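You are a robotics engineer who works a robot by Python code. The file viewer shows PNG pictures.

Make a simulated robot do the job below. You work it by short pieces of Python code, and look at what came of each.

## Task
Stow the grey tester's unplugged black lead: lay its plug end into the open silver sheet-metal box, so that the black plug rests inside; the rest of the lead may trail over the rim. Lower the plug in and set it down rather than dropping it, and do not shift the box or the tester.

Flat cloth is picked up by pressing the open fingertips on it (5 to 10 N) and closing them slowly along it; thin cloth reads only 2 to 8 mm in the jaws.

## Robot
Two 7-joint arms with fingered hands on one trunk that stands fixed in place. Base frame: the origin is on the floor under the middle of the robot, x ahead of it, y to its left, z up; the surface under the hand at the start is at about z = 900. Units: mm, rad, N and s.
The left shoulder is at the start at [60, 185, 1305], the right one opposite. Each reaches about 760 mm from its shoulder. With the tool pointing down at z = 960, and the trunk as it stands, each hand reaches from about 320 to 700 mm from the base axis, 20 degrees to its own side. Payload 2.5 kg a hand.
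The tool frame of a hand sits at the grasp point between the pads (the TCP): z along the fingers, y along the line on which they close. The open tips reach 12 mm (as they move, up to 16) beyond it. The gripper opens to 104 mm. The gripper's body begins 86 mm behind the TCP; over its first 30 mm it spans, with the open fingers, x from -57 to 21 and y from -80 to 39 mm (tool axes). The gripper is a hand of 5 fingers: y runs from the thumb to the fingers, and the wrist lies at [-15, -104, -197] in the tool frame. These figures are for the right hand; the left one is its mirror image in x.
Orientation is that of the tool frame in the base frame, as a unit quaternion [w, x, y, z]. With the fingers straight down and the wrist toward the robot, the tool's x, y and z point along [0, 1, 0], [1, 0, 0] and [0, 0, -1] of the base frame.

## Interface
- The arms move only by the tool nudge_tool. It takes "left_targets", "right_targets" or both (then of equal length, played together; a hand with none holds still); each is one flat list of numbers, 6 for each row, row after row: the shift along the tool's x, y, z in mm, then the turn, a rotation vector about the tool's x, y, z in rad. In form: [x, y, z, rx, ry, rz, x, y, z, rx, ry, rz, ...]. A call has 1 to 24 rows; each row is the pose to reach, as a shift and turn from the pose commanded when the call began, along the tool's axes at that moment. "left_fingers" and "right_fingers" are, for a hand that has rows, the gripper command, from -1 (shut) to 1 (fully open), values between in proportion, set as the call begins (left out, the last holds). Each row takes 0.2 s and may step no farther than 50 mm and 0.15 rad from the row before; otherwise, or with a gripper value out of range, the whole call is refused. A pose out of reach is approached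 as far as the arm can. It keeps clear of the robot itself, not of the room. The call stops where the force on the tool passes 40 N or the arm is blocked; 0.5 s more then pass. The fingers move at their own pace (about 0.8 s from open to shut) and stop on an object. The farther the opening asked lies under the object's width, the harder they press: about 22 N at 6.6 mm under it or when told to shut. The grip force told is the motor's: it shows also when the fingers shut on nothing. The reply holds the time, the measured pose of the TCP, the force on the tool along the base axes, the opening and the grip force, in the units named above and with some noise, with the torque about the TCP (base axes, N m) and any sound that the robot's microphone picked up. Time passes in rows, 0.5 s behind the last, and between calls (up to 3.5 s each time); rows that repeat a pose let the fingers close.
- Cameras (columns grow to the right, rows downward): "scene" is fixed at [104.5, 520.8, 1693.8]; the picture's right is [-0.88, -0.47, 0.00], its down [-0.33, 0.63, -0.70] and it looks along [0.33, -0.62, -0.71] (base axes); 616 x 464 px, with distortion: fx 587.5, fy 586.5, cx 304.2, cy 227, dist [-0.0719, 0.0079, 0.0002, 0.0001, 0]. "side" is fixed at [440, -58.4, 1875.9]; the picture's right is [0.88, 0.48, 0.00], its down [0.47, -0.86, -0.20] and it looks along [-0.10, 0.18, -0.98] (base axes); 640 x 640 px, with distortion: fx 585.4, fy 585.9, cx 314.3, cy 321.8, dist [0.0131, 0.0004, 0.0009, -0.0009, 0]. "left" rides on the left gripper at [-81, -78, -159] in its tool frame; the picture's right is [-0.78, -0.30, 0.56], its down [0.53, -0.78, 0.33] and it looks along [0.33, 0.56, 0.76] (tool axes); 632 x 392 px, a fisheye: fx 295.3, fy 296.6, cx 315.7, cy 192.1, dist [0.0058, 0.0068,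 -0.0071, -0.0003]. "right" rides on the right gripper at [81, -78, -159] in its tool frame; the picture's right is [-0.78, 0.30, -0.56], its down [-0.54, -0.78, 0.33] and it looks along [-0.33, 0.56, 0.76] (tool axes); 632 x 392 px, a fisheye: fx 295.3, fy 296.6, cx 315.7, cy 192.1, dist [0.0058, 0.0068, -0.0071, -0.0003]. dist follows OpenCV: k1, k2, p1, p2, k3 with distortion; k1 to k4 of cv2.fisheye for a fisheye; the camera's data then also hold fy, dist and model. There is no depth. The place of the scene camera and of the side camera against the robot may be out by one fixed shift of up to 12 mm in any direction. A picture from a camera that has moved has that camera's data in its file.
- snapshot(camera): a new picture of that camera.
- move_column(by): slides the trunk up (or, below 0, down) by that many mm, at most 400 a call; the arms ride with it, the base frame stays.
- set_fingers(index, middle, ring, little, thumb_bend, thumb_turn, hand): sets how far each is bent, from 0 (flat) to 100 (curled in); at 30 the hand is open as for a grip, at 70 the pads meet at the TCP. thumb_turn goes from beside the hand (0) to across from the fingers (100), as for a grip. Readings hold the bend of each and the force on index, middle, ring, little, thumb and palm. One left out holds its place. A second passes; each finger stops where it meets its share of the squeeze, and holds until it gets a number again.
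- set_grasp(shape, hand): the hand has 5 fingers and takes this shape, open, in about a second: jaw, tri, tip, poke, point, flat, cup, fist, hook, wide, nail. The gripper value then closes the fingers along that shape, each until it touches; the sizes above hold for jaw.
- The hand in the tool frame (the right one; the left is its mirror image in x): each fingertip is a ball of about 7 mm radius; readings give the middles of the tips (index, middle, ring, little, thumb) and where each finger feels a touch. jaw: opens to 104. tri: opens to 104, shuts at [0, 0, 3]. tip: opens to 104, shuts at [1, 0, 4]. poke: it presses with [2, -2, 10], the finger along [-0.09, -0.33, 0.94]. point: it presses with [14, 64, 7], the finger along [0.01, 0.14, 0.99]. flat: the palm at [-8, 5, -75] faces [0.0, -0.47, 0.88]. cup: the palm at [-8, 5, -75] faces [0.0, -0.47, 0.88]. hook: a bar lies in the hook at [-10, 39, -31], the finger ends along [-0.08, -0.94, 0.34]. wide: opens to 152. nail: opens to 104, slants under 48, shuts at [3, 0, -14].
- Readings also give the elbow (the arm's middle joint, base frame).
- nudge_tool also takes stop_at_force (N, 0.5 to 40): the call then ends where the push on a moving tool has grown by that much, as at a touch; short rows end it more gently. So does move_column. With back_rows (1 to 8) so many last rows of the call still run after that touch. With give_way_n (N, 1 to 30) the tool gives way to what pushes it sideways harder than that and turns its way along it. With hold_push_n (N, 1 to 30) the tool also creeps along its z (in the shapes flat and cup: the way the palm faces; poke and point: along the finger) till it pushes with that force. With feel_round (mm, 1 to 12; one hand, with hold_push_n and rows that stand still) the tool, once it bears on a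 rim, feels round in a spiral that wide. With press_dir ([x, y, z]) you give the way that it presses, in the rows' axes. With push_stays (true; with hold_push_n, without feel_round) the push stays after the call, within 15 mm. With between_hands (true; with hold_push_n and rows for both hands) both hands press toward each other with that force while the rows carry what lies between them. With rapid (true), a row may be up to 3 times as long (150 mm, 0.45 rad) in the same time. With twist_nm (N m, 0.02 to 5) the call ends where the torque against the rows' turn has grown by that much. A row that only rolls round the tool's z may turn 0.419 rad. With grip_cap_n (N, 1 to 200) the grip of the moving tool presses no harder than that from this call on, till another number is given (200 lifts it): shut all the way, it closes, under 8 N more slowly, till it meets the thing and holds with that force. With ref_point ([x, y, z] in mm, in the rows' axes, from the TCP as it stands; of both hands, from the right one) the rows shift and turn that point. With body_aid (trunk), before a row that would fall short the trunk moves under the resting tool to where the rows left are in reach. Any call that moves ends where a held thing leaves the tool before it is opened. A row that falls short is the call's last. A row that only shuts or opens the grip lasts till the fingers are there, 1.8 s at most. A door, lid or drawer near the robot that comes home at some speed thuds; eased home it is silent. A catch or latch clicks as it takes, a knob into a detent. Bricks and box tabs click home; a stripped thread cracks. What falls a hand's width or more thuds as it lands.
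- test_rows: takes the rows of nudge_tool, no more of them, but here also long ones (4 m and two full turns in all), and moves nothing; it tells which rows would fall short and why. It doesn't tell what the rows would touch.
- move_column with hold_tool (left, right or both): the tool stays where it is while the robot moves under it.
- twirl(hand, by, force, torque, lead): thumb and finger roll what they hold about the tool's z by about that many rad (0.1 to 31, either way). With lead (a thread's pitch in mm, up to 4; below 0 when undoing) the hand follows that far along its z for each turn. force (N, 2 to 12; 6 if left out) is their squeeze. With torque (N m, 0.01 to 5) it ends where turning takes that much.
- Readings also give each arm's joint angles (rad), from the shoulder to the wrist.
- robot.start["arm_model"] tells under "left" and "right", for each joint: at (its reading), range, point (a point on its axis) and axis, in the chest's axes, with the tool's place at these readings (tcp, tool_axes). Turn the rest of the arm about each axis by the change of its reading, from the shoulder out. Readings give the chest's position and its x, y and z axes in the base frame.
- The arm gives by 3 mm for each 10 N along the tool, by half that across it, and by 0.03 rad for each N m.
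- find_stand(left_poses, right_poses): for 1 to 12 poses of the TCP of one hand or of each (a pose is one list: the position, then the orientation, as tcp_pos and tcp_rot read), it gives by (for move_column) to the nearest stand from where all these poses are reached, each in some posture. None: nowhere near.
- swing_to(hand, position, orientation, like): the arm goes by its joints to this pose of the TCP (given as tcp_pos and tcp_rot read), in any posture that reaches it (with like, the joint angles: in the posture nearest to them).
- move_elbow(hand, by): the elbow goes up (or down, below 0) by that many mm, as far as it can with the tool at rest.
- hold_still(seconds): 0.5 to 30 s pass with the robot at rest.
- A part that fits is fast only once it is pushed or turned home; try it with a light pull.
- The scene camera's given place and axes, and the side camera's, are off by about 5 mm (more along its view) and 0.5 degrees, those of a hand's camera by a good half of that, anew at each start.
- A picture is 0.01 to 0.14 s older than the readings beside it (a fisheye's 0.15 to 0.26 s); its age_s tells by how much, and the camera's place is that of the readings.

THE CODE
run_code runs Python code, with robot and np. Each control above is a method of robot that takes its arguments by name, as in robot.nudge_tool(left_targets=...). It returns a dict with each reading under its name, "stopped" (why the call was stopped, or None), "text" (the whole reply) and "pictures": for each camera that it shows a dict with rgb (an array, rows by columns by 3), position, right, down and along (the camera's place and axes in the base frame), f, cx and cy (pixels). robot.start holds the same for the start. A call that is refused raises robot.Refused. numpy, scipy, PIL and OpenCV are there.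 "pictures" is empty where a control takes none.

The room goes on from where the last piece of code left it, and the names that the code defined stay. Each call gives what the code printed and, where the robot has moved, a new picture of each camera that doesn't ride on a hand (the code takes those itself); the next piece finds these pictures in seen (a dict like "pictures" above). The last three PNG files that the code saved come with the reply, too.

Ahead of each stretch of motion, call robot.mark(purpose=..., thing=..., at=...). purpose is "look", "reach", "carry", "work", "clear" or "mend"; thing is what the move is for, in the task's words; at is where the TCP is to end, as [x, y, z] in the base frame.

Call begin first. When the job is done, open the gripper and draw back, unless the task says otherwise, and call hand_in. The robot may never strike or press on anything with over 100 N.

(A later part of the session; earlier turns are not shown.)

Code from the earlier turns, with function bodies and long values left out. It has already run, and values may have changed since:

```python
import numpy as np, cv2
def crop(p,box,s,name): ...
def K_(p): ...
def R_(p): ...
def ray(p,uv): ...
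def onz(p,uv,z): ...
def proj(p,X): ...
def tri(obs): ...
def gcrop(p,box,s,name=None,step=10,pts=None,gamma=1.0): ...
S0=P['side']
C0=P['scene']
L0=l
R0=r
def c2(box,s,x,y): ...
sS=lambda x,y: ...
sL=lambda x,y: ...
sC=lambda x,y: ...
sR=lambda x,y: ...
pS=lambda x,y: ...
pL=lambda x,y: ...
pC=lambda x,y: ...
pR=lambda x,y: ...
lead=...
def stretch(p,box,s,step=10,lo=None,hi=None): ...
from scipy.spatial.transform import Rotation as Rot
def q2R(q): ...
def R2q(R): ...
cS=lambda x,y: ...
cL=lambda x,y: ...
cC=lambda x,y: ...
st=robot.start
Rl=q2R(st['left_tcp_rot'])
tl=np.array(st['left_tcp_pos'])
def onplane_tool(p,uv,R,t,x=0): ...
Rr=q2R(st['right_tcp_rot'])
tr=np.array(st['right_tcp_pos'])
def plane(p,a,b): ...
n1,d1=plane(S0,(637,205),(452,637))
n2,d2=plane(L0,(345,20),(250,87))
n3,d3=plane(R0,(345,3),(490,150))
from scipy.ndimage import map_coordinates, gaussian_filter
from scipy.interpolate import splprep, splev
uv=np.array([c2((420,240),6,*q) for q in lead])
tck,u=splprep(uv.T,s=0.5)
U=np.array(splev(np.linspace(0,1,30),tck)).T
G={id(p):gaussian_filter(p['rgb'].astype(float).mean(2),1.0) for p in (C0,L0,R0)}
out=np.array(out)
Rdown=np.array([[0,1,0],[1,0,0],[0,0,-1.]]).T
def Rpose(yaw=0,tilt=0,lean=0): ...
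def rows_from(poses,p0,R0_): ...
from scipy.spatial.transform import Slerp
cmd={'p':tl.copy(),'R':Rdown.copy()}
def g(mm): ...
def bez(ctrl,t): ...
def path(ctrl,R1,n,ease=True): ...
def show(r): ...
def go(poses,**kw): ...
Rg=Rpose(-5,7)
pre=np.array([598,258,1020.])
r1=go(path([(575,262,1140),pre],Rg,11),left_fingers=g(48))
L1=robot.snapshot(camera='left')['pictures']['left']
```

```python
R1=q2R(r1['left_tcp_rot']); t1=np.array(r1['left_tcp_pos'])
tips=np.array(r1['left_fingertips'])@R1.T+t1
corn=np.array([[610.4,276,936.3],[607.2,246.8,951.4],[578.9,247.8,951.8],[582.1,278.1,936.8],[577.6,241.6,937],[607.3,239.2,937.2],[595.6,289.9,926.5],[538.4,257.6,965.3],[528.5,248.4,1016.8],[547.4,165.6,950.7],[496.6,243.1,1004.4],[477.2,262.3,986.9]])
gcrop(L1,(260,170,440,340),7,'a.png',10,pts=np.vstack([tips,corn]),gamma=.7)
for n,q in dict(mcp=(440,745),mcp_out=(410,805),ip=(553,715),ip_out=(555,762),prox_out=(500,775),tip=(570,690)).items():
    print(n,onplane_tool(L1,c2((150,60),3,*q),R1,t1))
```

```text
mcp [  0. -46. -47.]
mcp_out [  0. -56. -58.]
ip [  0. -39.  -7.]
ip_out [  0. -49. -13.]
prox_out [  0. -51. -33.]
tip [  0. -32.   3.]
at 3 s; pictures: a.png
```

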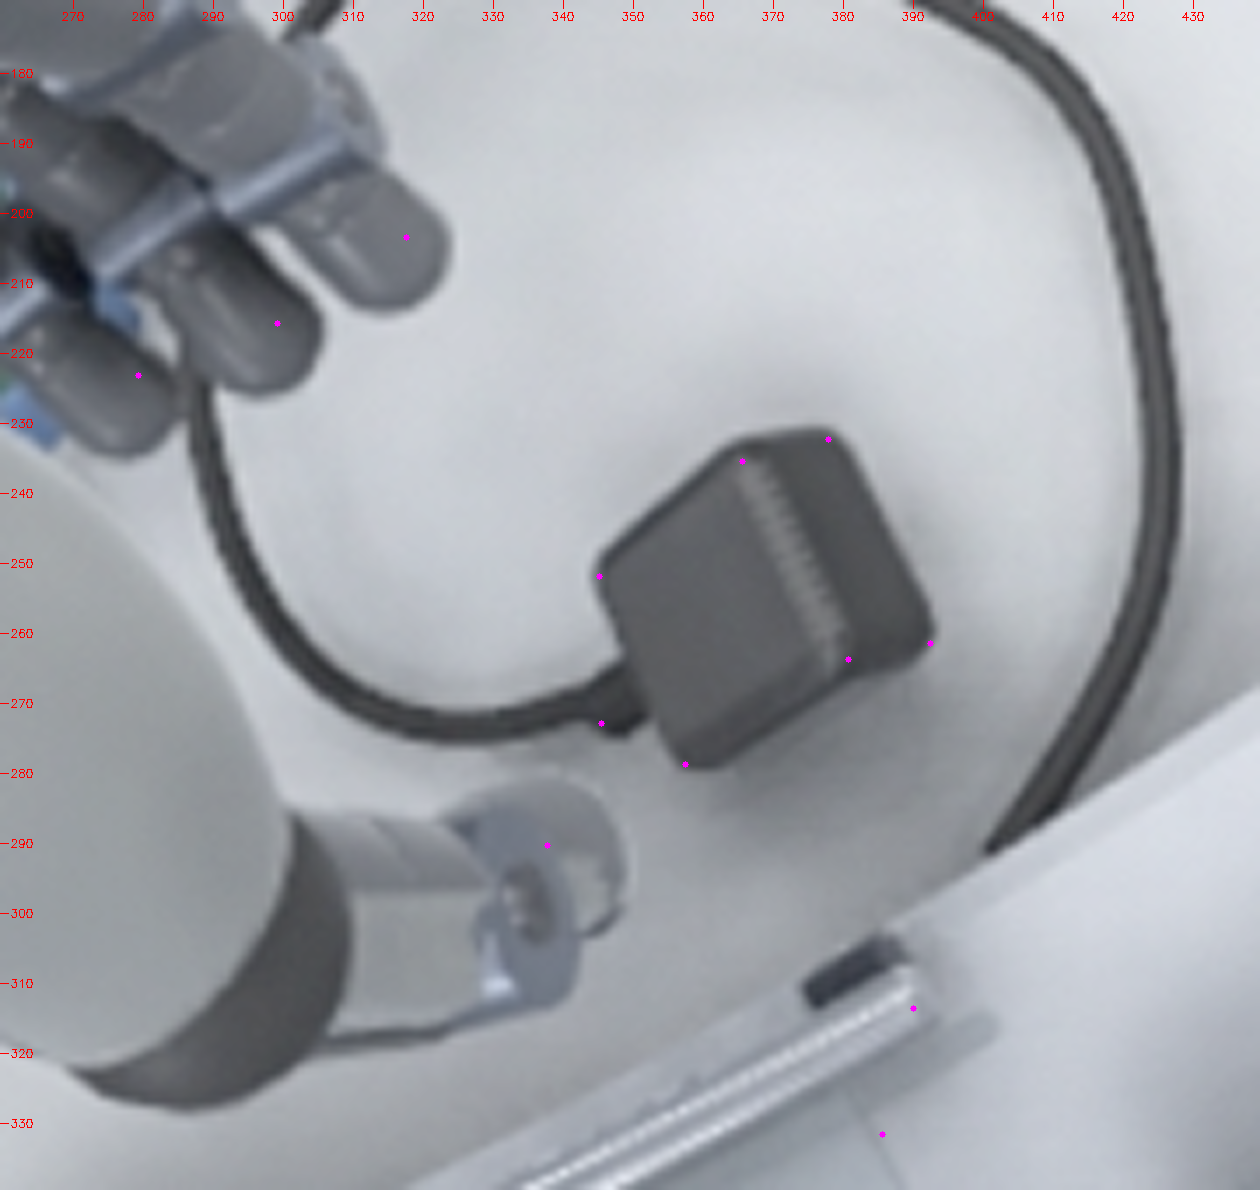

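```python
qL=lambda x,y:(L1,c2((260,170),7,x,y))
print('bracket',tri([qL(852,972),cS(541,1076),(R0,c2((0,0),5,92,572))]))
print('rod end',tri([qL(912,985),cS(510,1085),cL(850,195)]))
print('cover top corner',tri([(L1,c2((150,60),3,690,797)),cL(855,175),cC(778,172)]))
nA,dA=plane(L1,c2((260,170),7,890,922),c2((260,170),7,1258,685))
nB,dB=plane(S0,c2((455,280),14,160,265),c2((455,280),14,2,560))
nC,dC=plane(R0,c2((15,75),12,830-780,498),c2((15,75),12,1100-780,705))
for y in (200,250):
    print('back edge L1+R0',np.linalg.solve(np.array([nA,nC,[0,1,0]]),[dA,dC,y]).round(1))
for z in (945,950,955):
    print(z,onz(L1,c2((260,170),7,890,922),z).round(1),onz(S0,c2((455,280),14,160,265),z).round(1),onz(R0,c2((15,75),12,50,498),z).round(1))
print('IP',onplane_tool(L1,c2((260,170),7,527,902),R1,t1,-9), 'IP out',onplane_tool(L1,c2((260,170),7,520,1012),R1,t1,-6),'prox out',onplane_tool(L1,c2((260,170),7,340,1050),R1,t1,-4))
# plug silhouette fit: rounded box in all views
from scipy.optimize import least_squares
from scipy.spatial import ConvexHull
sil={ 'L1':(L1,(260,170),7,[(594,570),(650,518),(730,446),(780,431),(825,427),(848,446),(890,530),(934,625),(920,660),(800,712),(715,766),(685,767),(662,735),(610,630)]),
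 'S0':(S0,(455,280),14,[(462,274),(415,310),(370,410),(292,530),(310,565),(420,632),(518,686),(560,660),(605,612),(650,520),(690,425),(665,388)]),
 'C0':(C0,(65,335),12,[(183,380),(250,270),(325,150),(355,132),(440,175),(540,240),(587,285),(215,420)]),
 'R0':(R0,(15,75),12,[(350,170),(410,192),(450,222),(491,315),(470,350),(410,405),(335,468),(300,445),(240,375),(198,315),(280,222)])}
def plugpts(x):
    c=x[:3];R=Rot.from_rotvec(x[3:6]).as_matrix();h=x[6:9]/2;rr=3.5
    d=np.array([[np.cos(a)*np.cos(b),np.sin(a)*np.cos(b),np.sin(b)] for a in np.linspace(0,2*np.pi,16,endpoint=False) for b in np.linspace(-np.pi/2,np.pi/2,9)])
    cs=np.array([[i,j,k] for i in(-1,1) for j in(-1,1) for k in(-1,1)])*(h-rr)
    return (cs[:,None]+rr*d[None]).reshape(-1,3)@R.T+c
def res(x):
    o=[];X=plugpts(x)
    for i,(k,(p,b,s,q)) in enumerate(sil.items()):
        H=ConvexHull(proj(p,X)).equations
        w=np.array([c2(b,s,*a) for a in q])+(x[9+2*(i-1):11+2*(i-1)] if i else 0)
        o+=list((w@H[:,:2].T+H[:,2]).max(1))
    return np.r_[o,x[9:]*0.15]
f=least_squares(res,np.r_[594,258,935,-.47,0,-.08,32,36,20,np.zeros(6)],diff_step=1e-4,x_scale=np.r_[1,1,1,.05,.05,.05,1,1,1,np.ones(6)])
print(f.x.round(2),np.abs(f.fun).mean()); Rp=Rot.from_rotvec(f.x[3:6]).as_matrix(); print(Rp.round(3))
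```

```text
bracket (array([546. , 266.5, 954. ]), array([0.7, 1. , 0.4]))
rod end (array([540. , 258.5, 960.5]), array([1.1, 1.3, 0.7]))
cover top corner (array([ 530.3,  248.8, 1015.1]), array([3.9, 4.4, 1.4]))
back edge L1+R0 [549.4 200.  949.9]
back edge L1+R0 [550.3 250.  937.7]
945 [549.7 261.6 945. ] [549.  261.8 945. ] [547.  268.9 945. ]
950 [549.4 260.  950. ] [548.4 260.1 950. ] [545.7 265.1 950. ]
955 [549.  258.4 955. ] [547.8 258.3 955. ] [544.5 261.4 955. ]
IP [ -9. -44. -24.] IP out [ -6. -51. -25.] prox out [ -4. -53. -46.]
[ 5.9666e+02  2.6005e+02  9.3118e+02 -4.6000e-01 -4.0000e-02 -1.1000e-01
  3.3240e+01  3.8330e+01  2.0250e+01 -2.8000e-01  8.7000e-01 -2.1500e+00
  1.4500e+00  2.4000e-01  1.3800e+00] 0.2951754616738795
[[ 0.993  0.116 -0.015]
 [-0.097  0.889  0.447]
 [ 0.065 -0.442  0.894]]
at 3 s; pictures: none, as the robot has not moved
```

```python
Rg=Rpose(-6,11,-8)
grasp=np.array([596.5,257,936.])
robot.mark(purpose='reach',thing='black plug',at=list(map(float,grasp)))
ps=path([(599,257,975),grasp],Rg,10,ease=False)
sl=Slerp([0,1],Rot.from_matrix([cmd['R'],Rg]))
ps=[(p,sl(min(1,(i+1)/5)).as_matrix()) for i,(p,R) in enumerate(ps)]
r2=go(ps,left_fingers=g(44.5),stop_at_force=5)
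L2=robot.snapshot(camera='left')['pictures']['left']
gcrop(L2,(220,140,460,380),5,'a.png',20,gamma=.7)
```

```text
{'stopped': None, 'time_s': 6.5, 'left_tcp_pos': [595.2, 255.9, 936.3], 'left_tcp_rot': [-0.024, 0.734, 0.67, -0.114], 'left_force': [0.2, -0.5, 1.0], 'left_torque': [-0.01, 0.0, 0.01], 'left_opening': 45.3, 'left_grip_force': 0.1, 'left_shape': 'jaw', 'left_bend': [53.0, 53.0, 53.0, 53.0, 51.0, 100.0], 'left_finger forces': [0.0, 0.1, 0.0, 0.1, 0.0, 0.0], 'left_fingertips': [[-5.5, 29.0, 3.5], [10.9, 28.6, 4.6], [26.4, 29.2, -0.4], [42.1, 31.5, -11.8], [0.0, -29.3, 2.9]], 'left_joint angles': [0.993, 0.452, -0.695, 0.656, 0.988, -1.038, -0.098], 'left_elbow': [276.1, 290.3, 1182.5], 'chest position': [0.9, -0.2, 1305.8]}
at 6 s; pictures: scene, side, a.png
```

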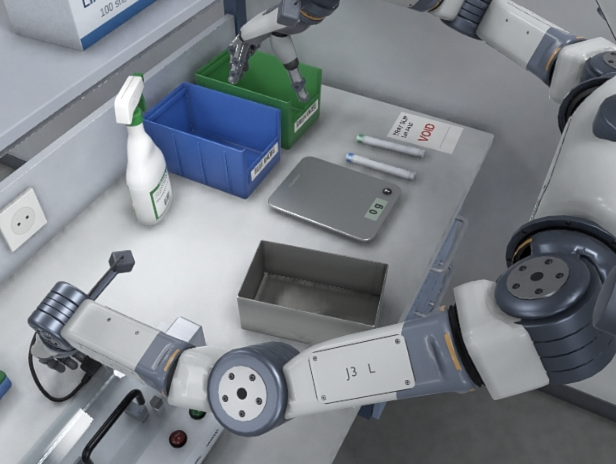

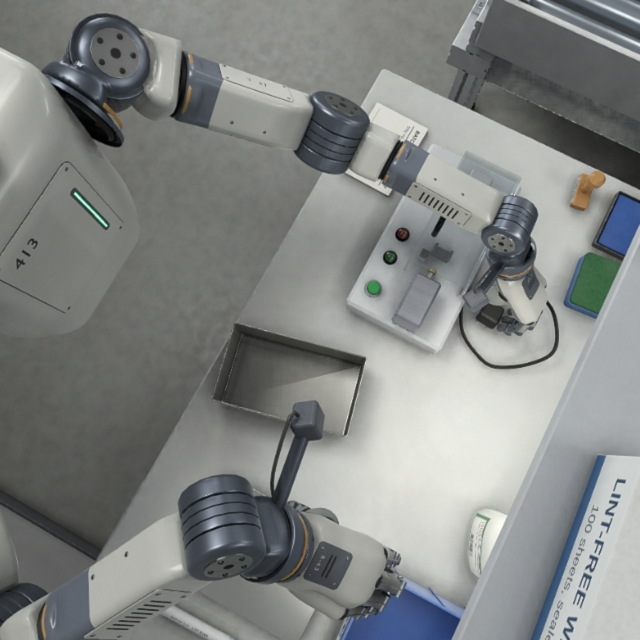

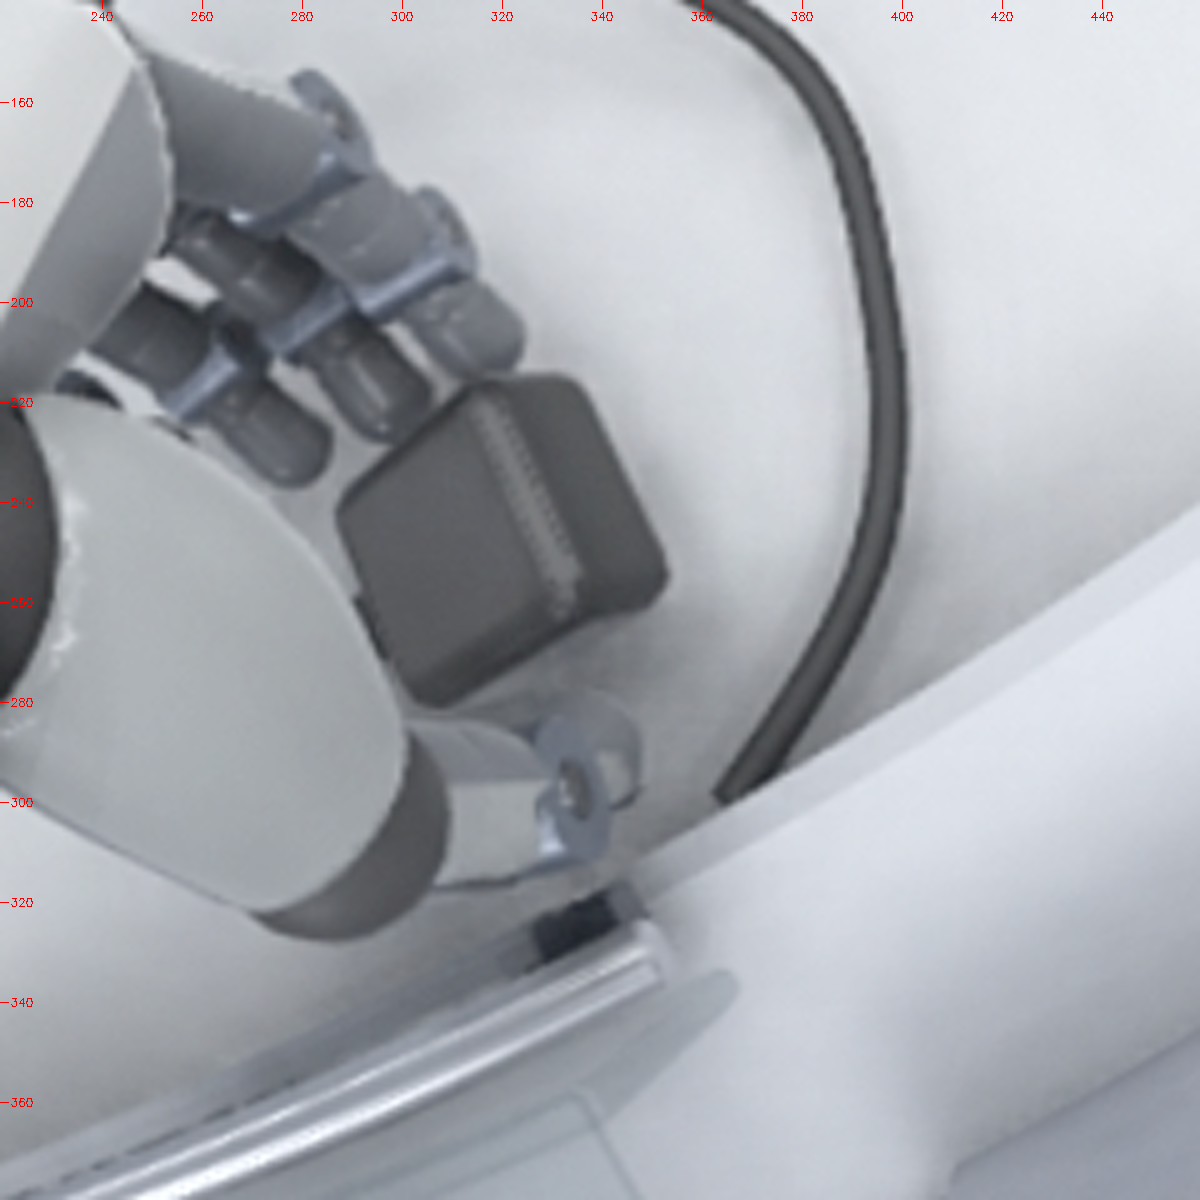

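```python
r3=go([(cmd['p'].copy(),cmd['R'])]*2,left_fingers=g(22),grip_cap_n=15)
print(r3['text'][:900])
L3=robot.snapshot(camera='left')['pictures']['left']
gcrop(L3,(220,140,460,380),5,'a.png',20,gamma=.7)
```

```text
{'stopped': None, 'time_s': 8.0, 'left_tcp_pos': [594.2, 256.7, 936.1], 'left_tcp_rot': [-0.025, 0.733, 0.67, -0.113], 'left_force': [0.6, -0.7, 0.0], 'left_mean force': [0.15, 0.14, 0.13], 'left_torque': [-0.02, 0.01, -0.02], 'left_opening': 33.4, 'left_grip_force': 14.6, 'left_shape': 'jaw', 'left_bend': [57.0, 58.0, 59.0, 61.0, 58.0, 100.0], 'left_finger forces': [7.2, 3.9, 1.8, 0.0, 12.9, 0.1], 'left_fingertips': [[-4.8, 23.6, 3.9], [10.6, 23.1, 2.8], [27.3, 22.3, -0.4], [42.7, 19.9, -12.7], [-1.0, -22.8, 3.4]], 'left_touch': [[-5.8, 19.4, 4.2], [10.9, 18.0, 3.3], [27.4, 17.7, 0.8], None, [-1.3, -17.9, 1.9]], 'left_joint angles': [0.99, 0.456, -0.695, 0.661, 0.986, -1.04, -0.096], 'left_elbow': [276.1, 290.3, 1182.5], 'chest position': [0.9, -0.2, 1305.7]}
time_s: 8.0
left_tcp_pos: [594.2, 256.7, 936.1]
left_tcp_rot: [-0.025, 0.733, 0.67, -0.113]
left_force: [0.6, -0.7, 0.0]
left_mean force: [0.15, 0.14, 0.13]
left_torque: [-0.02, 0.01, -0.02]
left_opening: 33.4
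left_grip_force: 14.6
left_shape: jaw
left_bend: [57.0, 58.0, 59.0, 61.0, 58.0, 100.0]
left_finger forces: [7.2, 3.9, 1.8, 0.0, 12.9, 0.1]
left_fingertips: [[-4.8, 23.6, 3.9], [10.6, 23.1, 2.8], [27.3, 22.3, -0.4], [42.7, 19.9, -12.7], [-1.0, -22.8, 3.4]]
left_touch: [[-5.8, 19.4, 4.2], [10.9, 18.0, 3.3], [27.4, 17.7, 0.8], -, [-1.3, -17.9, 1.9]]
left_joint angles: [0.99, 0.456, -0.695, 0.661, 0.986, -1.04, -0.096]
left_elbow: [276.1, 290.3, 1182.5]
right_tcp_pos: [514.4, -128.8, 1210.6]
right_tcp_rot: [-0.001, 0.707, 0.708, 0.0]
right_force: [0.5, -0.2, 0.2]
right_mean force: [0.08, -0.03, -0.05]
right_torque: [0.0, -0.02, 0.03]
right_opening: 103.8
right_grip_force: 0.0
right_sha
at 8 s; pictures: scene, side, a.png
```

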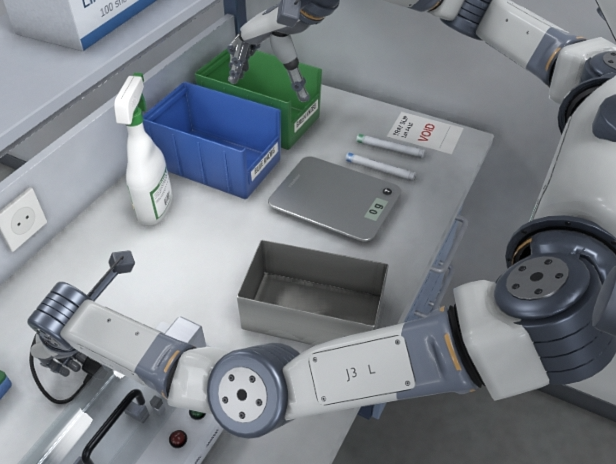

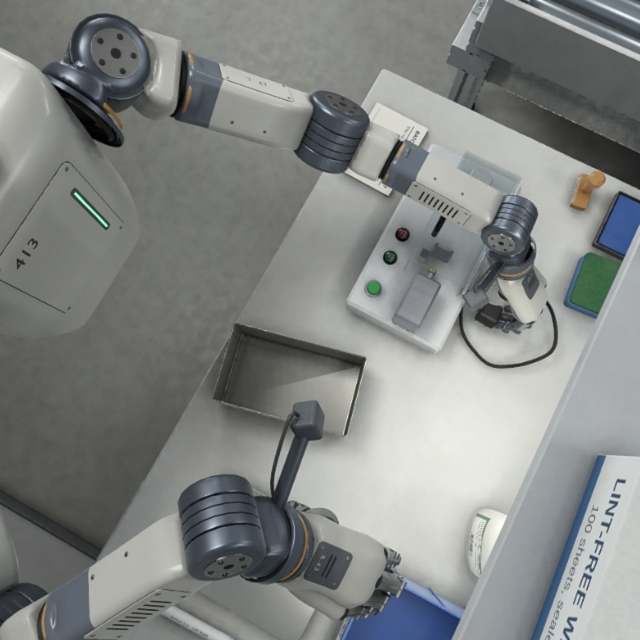

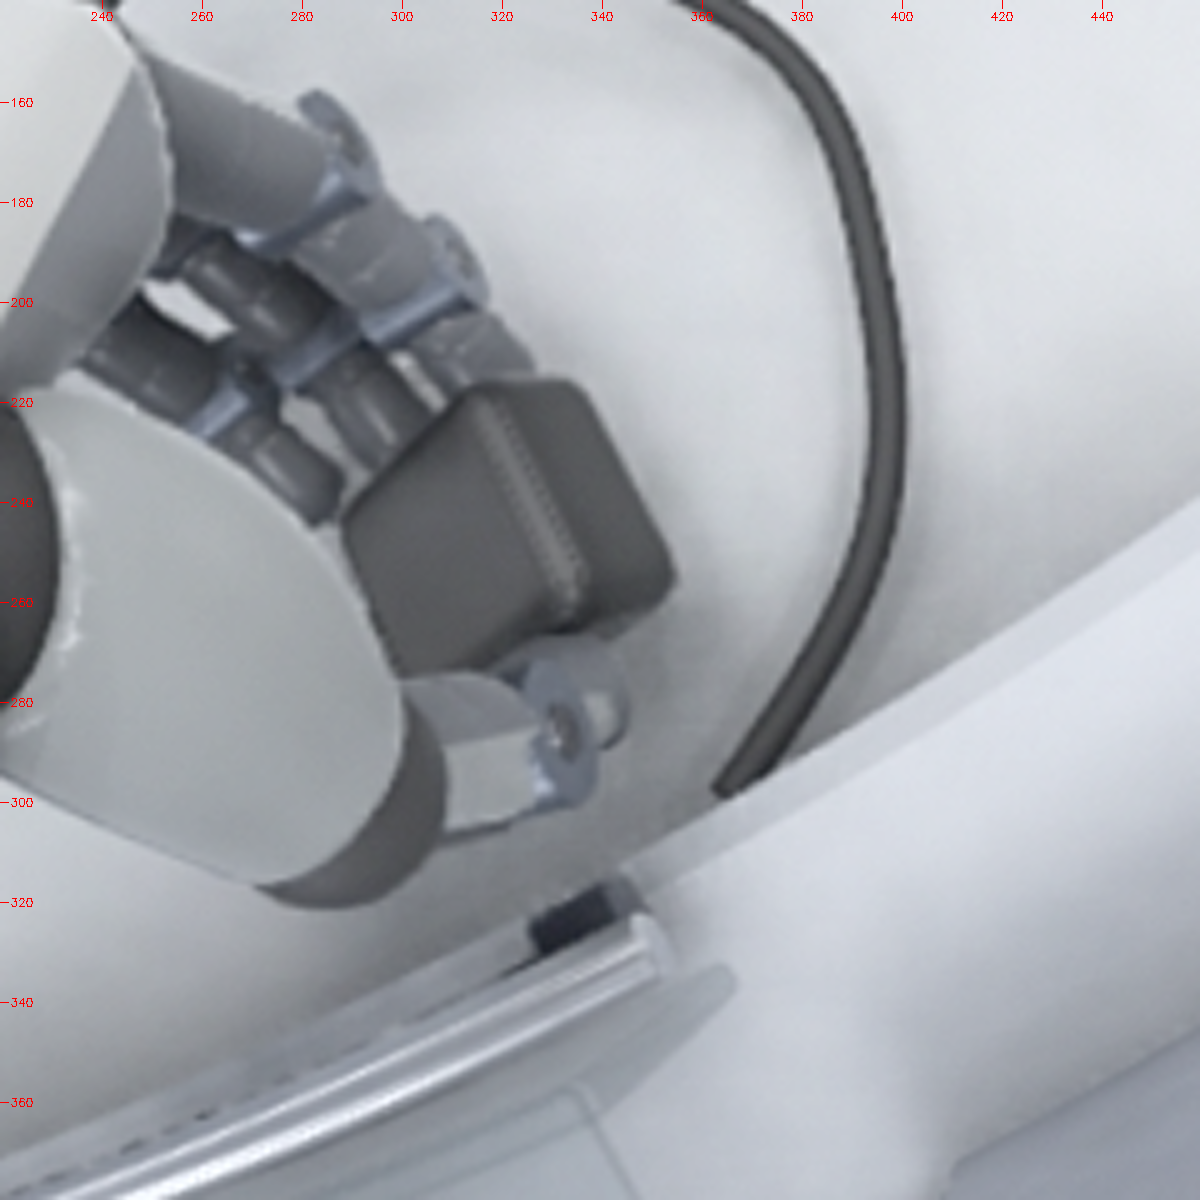

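```python
robot.mark(purpose='carry',thing='black plug',at=[382,6,938])
r4=go(path([(606,257,1060),(630,130,1055),(505,70,1050)],Rpose(-28,11,-8),16))
L4=robot.snapshot(camera='left')['pictures']['left']
R4=robot.snapshot(camera='right')['pictures']['right']
gcrop(L4,(0,0,632,392),2,'a.png',40,gamma=.8)
gcrop(R4,(0,0,316,392),3,'b.png',40,gamma=.8)
```

```text
{'stopped': None, 'time_s': 11.6, 'left_tcp_pos': [503.7, 68.6, 1050.9], 'left_tcp_rot': [-0.047, 0.848, 0.518, -0.107], 'left_force': [-0.4, 0.5, -0.8], 'left_torque': [0.05, 0.06, 0.02], 'left_opening': 32.2, 'left_grip_force': 14.6, 'left_shape': 'jaw', 'left_bend': [57.0, 58.0, 59.0, 61.0, 58.0, 100.0], 'left_finger forces': [7.1, 3.7, 2.3, 0.1, 12.9, 0.0], 'left_fingertips': [[-5.6, 23.3, 3.9], [11.4, 24.3, 4.4], [28.2, 23.2, -0.2], [42.7, 19.9, -12.7], [0.3, -22.9, 2.5]], 'left_touch': [[-5.9, 18.9, 4.9], [11.3, 18.7, 4.1], [26.8, 18.2, 1.1], None, [-0.7, -18.5, 2.3]], 'left_joint angles': [0.96, 0.45, -0.796, 1.529, 0.955, -1.482, 0.309], 'left_elbow': [270.7, 291.5, 1171.0], 'chest position': [-0.1, -0.2, 1304.7]}
at 12 s; pictures: scene, side, a.png, b.png
```

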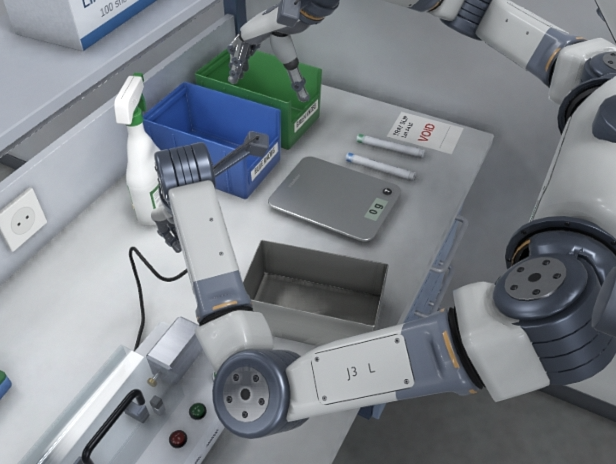

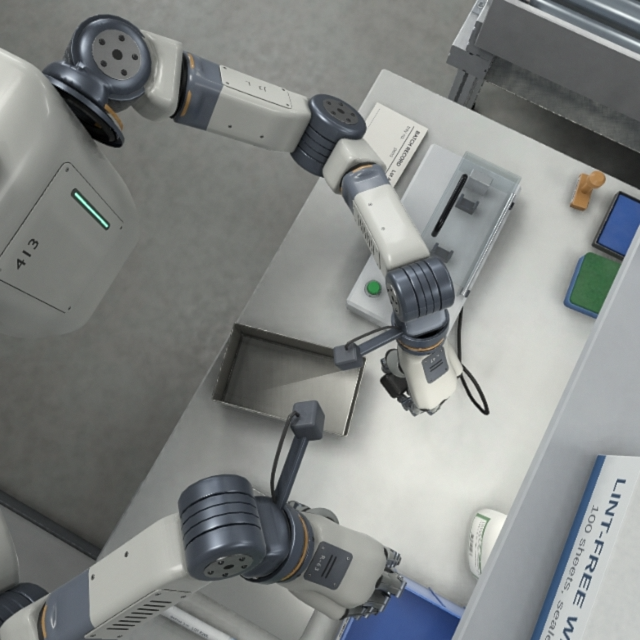

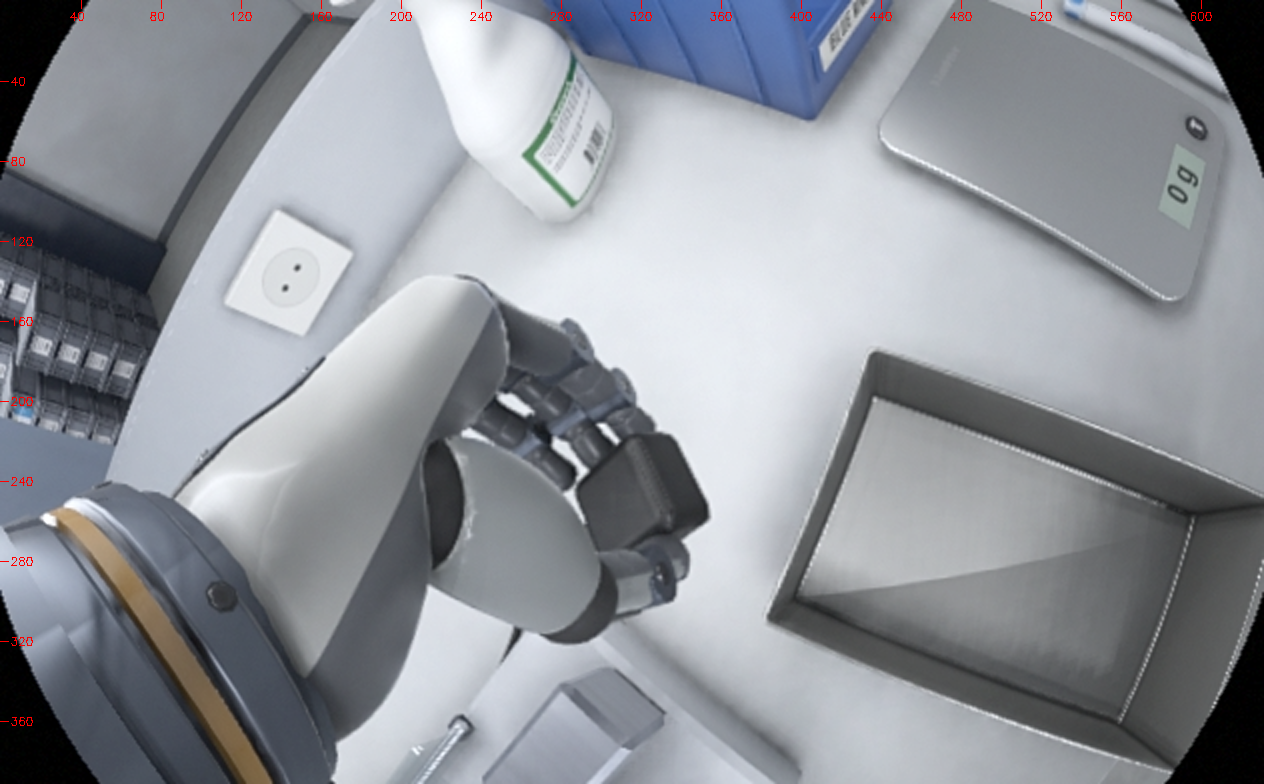

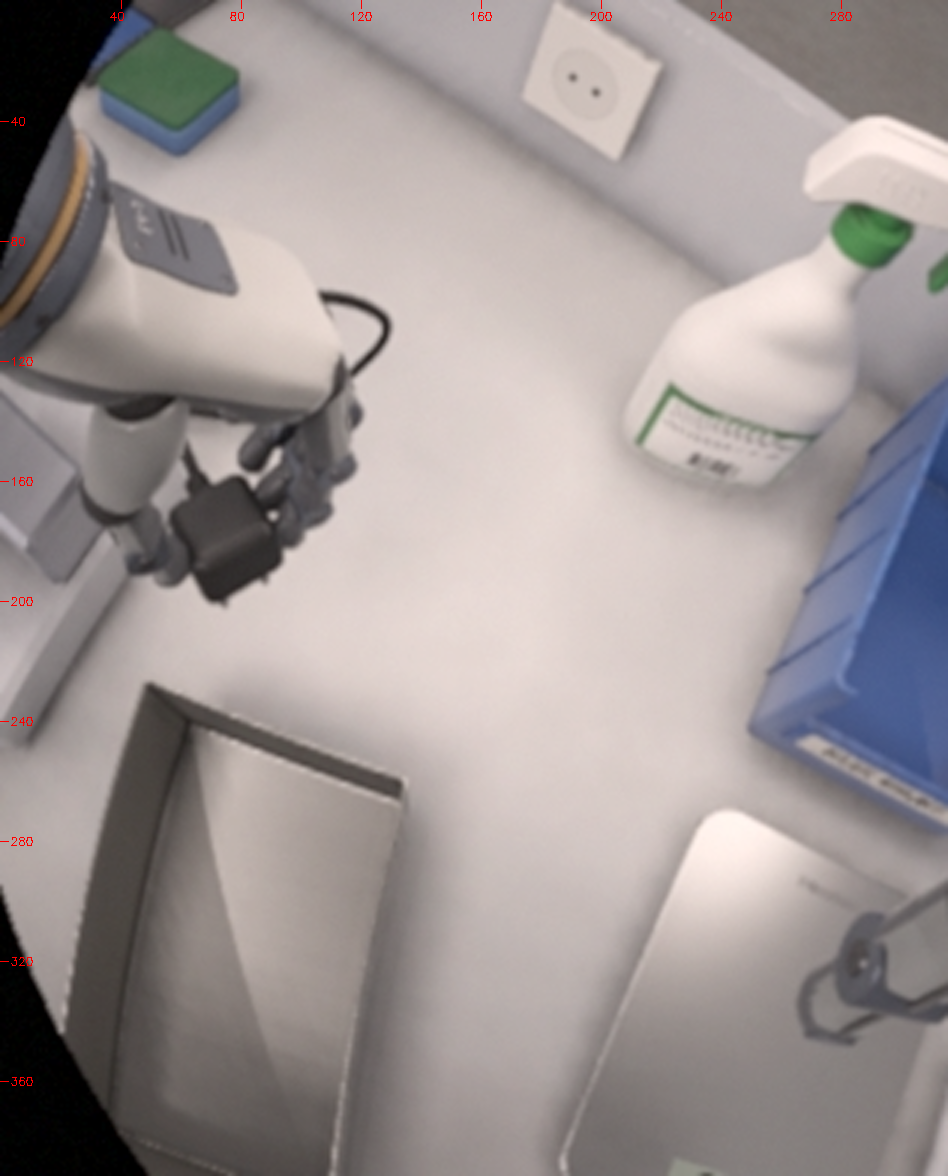

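```python
bL=lambda x,y:(L4,c2((0,0),2,x,y))
FL=tri([bL(768,620),sS(663,872),sL(962,338),sC(228,518),sR(99,1240)]);FR=tri([bL(873,349),sS(587,1185),sL(1146,103),sC(370,181),sR(270,1305)])
print(FL,FR)
print('hand cams only',tri([bL(768,620),sL(962,338),sR(99,1240)]),tri([bL(873,349),sL(1146,103),sR(270,1305)]))
print('floor FR',tri([bL(875,397),sL(1107,186),sC(392,377)]),'floor FL',tri([bL(799,597),sS(643,905),sR(128,1270)]))
NL=tri([sS(140,733),sC(1045,697)]);NR=tri([sS(50,1036),sC(1128,326)]);print(NL,NR)
print('floor near',onz(L4,c2((0,0),2,1193,516),908),onz(L4,c2((0,0),2,1120,722),908))
rim=np.array([FL[0],FR[0],NR[0],NL[0]]); bc=rim.mean(0)
ub=(rim[0]+rim[1]-rim[2]-rim[3]);ub[2]=0;Lb=np.linalg.norm(ub)/2;ub/=2*Lb;vb=np.cross([0,0,1],ub)
Wb=(rim[0]+rim[3]-rim[1]-rim[2])@vb/2
print(bc,np.degrees(np.arctan2(ub[1],ub[0])),Lb,Wb)
# hand as spheres (tool frame, opening ~46)
H=np.array([[0,-30,3,8],[0,-43,-24,10],[0,-47,-50,13],[0,-36,-72,18],[0,-25,-92,19],
 [-6,30,4,8],[-8,42,-15,10],[-10,48,-38,11],[-12,28,-78,13],[11,30,4,8],[11,44,-15,10],[10,50,-40,11],
 [27,30,0,8],[28,44,-18,10],[28,48,-42,11],[42,32,-12,8],[44,42,-28,10],[46,42,-48,11],[46,20,-80,13],[35,0,10,6],[-18,-16,0,4],[-18,16,0,4]],float)
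for yaw in (-10,-20,-28,-35,-45):
  for tilt,lean in ((11,-8),(6,-5)):
    X=H[:,:3]@Rpose(yaw,tilt,lean).T; m=(X[:,2]-H[:,3])<(991-938)
    v=X@vb;u=X@ub
    print(yaw,tilt,lean,'v',(v-H[:,3])[m].min().round(),(v+H[:,3])[m].max().round(),'u',(u-H[:,3])[m].min().round(),(u+H[:,3])[m].max().round())
```

```text
(array([448.4,  89. , 990.8]), array([0.2, 0.3, 1.7, 2.8, 1.1])) (array([476.5, -27.2, 990.4]), array([0.8, 1.2, 1.2, 3.2, 1.9]))
hand cams only (array([449.3,  89.8, 988.3]), array([0.6, 0.2, 0.4])) (array([477. , -26.3, 989.7]), array([0.4, 0.8, 1.1]))
floor FR (array([473.2, -26.7, 909.9]), array([1.8, 1.1, 2.8])) floor FL (array([447.7,  86.1, 909.7]), array([0.9, 0.7, 0.1]))
(array([244.9,  41.1, 989.4]), array([1., 1.])) (array([272.6, -76.1, 990.9]), array([2.1, 2.1]))
floor near [276.42166605 -72.55287737 908.        ] [248.83239669  41.00830842 908.        ]
[360.6     6.7   990.375] 13.365876268183685 209.37108205289476 119.98863335698493
-10 11 -8 v -37.0 39.0 u -44.0 77.0
-10 6 -5 v -38.0 39.0 u -49.0 73.0
-20 11 -8 v -45.0 39.0 u -40.0 81.0
-20 6 -5 v -45.0 39.0 u -45.0 77.0
-28 11 -8 v -51.0 42.0 u -36.0 82.0
-28 6 -5 v -50.0 44.0 u -41.0 79.0
-35 11 -8 v -55.0 45.0 u -33.0 83.0
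-35 6 -5 v -54.0 47.0 u -37.0 79.0
-45 11 -8 v -60.0 48.0 u -27.0 81.0
-45 6 -5 v -59.0 51.0 u -31.0 78.0
at 12 s; pictures: none, as the robot has not moved
```

```python
Rb=Rpose(-22,11,-8)
place=np.array([366,11.5,938.])
robot.mark(purpose='carry',thing='black plug',at=list(map(float,place)))
r5=go(path([(420,25,1056),(366,11.5,1062),(366,11.5,1008)],Rb,11))
L5=robot.snapshot(camera='left')['pictures']['left']
R5=robot.snapshot(camera='right')['pictures']['right']
gcrop(L5,(0,0,632,392),2,'a.png',40,gamma=.8,pts=rim)
gcrop(R5,(0,0,316,392),3,'b.png',40,gamma=.8)
```

```text
{'stopped': None, 'time_s': 14.3, 'left_tcp_pos': [363.9, 8.8, 1007.7], 'left_tcp_rot': [-0.04, 0.82, 0.561, -0.11], 'left_force': [-0.4, -0.4, -0.2], 'left_torque': [0.04, -0.04, -0.05], 'left_opening': 31.5, 'left_grip_force': 15.1, 'left_shape': 'jaw', 'left_bend': [57.0, 58.0, 59.0, 61.0, 58.0, 100.0], 'left_finger forces': [6.7, 3.8, 2.8, 0.0, 12.9, 0.0], 'left_fingertips': [[-5.6, 23.3, 3.9], [11.0, 23.3, 3.6], [27.7, 21.3, 0.2], [42.7, 19.9, -12.7], [0.3, -22.9, 2.5]], 'left_touch': [[-5.7, 18.9, 5.6], [10.8, 18.5, 3.5], [27.4, 19.0, 0.5], None, [-0.3, -18.5, 1.8]], 'left_joint angles': [0.674, 0.478, -0.948, 2.112, 0.653, -1.602, 0.841], 'left_elbow': [221.7, 296.0, 1119.9], 'chest position': [-0.2, -0.3, 1304.7]}
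at 14 s; pictures: scene, side, a.png, b.png
```

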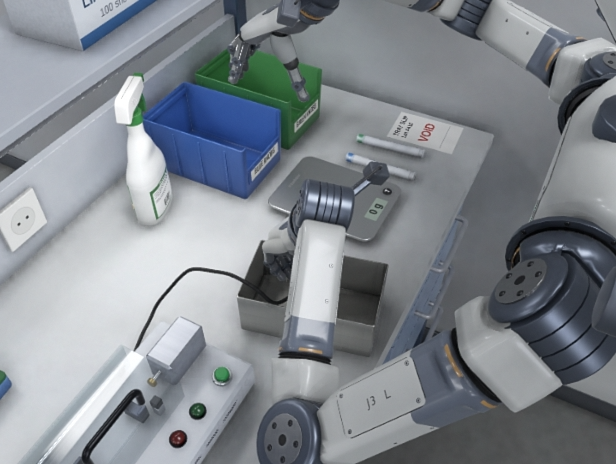

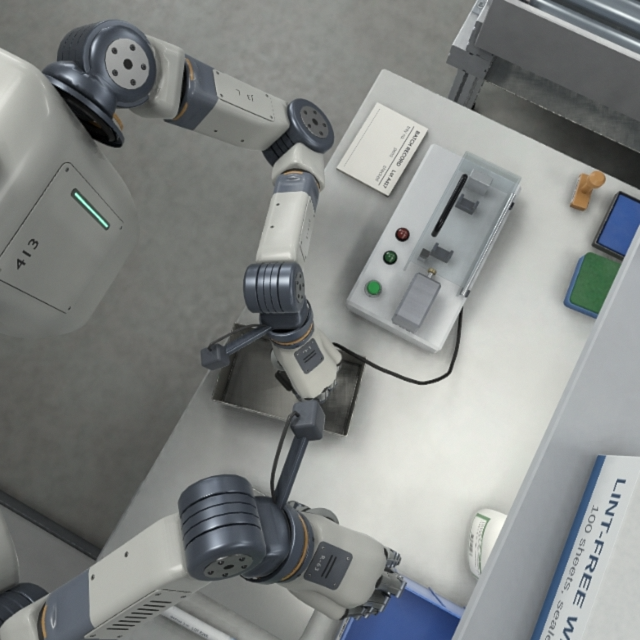

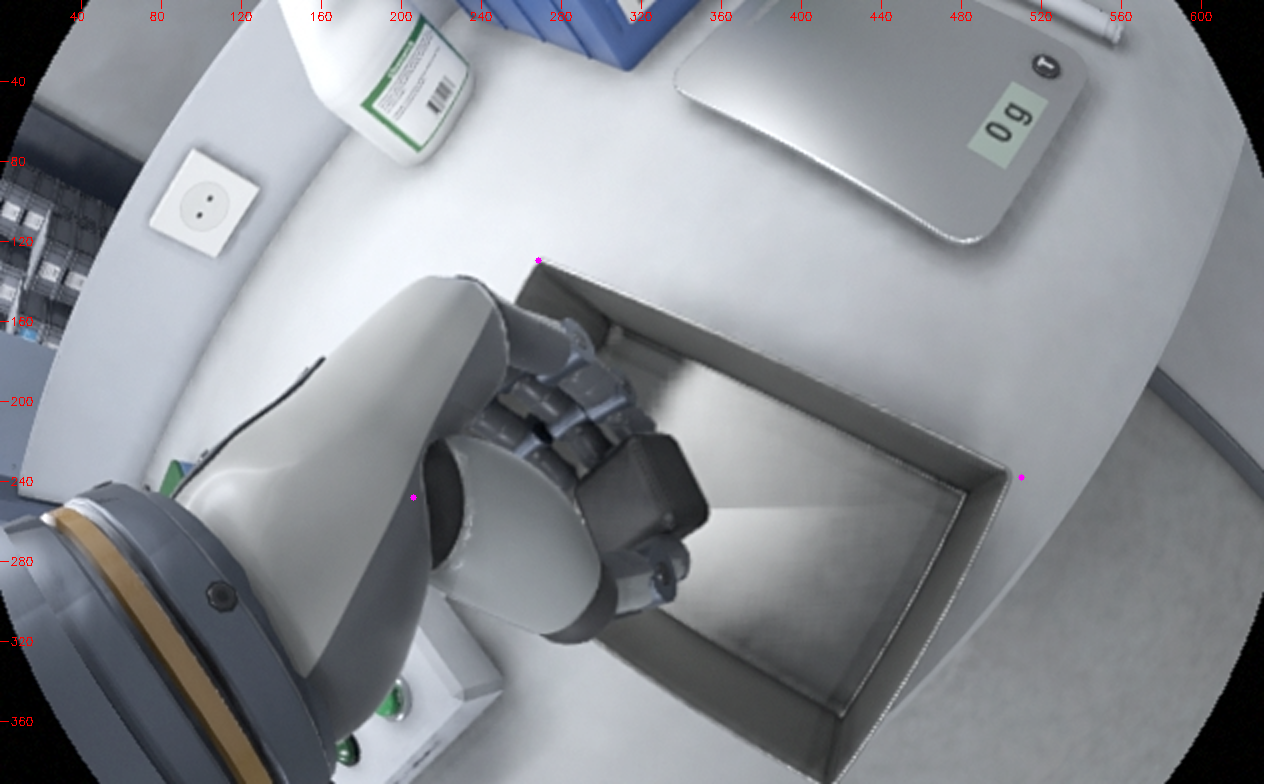

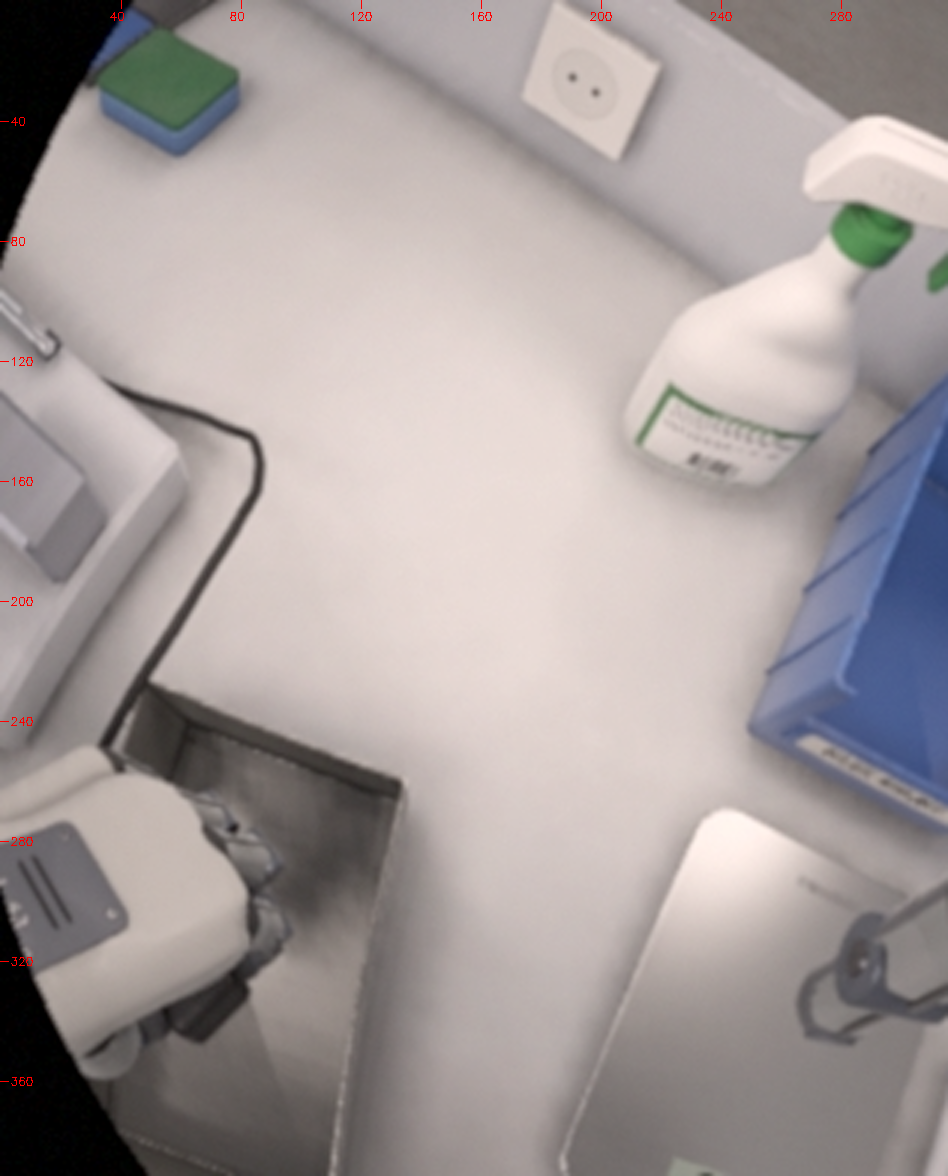

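```python
S5=seen['side'];C5=seen['scene']
gcrop(S5,(290,280,490,420),6,'a.png',20,gamma=.7)
gcrop(C5,(120,220,330,370),6,'b.png',20,gamma=.7)
uv=np.array([(461,312),(460,330),(457,350),(452,368),(440,379),(425,383),(405,379),(385,371),(365,361),(345,349),(336,345)],float)
tck,u=splprep(uv.T,s=1); U=np.array(splev(np.linspace(0,1,20),tck)).T
G={id(p):gaussian_filter(p['rgb'].astype(float).mean(2),1.0) for p in (C5,R5)}
out=[]
for q in U:
    zs=np.arange(905,1015,1.); X=np.array([onz(S5,q,z) for z in zs]); sc=0
    for p in (C5,R5):
        w=proj(p,X); sc=sc+map_coordinates(G[id(p)],[w[:,1],w[:,0]],order=1)
    out.append(X[np.argmin(sc)])
out=np.array(out); print(out.round(0)); print(np.linalg.norm(np.diff(out,axis=0),axis=1).sum())
```

```text
[[ 550.  233.  960.]
 [ 562.  231.  915.]
 [ 568.  217.  910.]
 [ 574.  201.  910.]
 [ 580.  186.  905.]
 [ 583.  169.  909.]
 [ 581.  149.  924.]
 [ 572.  129.  949.]
 [ 561.  112.  968.]
 [ 546.   99.  991.]
 [ 532.   89. 1007.]
 [ 517.   85. 1014.]
 [ 502.   83. 1014.]
 [ 488.   82. 1014.]
 [ 473.   81. 1014.]
 [ 461.   98.  905.]
 [ 445.   84.  993.]
 [ 430.   82. 1014.]
 [ 416.   84. 1005.]
 [ 401.   82. 1013.]]
577.045640245657
at 14 s; pictures: a.png, b.png
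```

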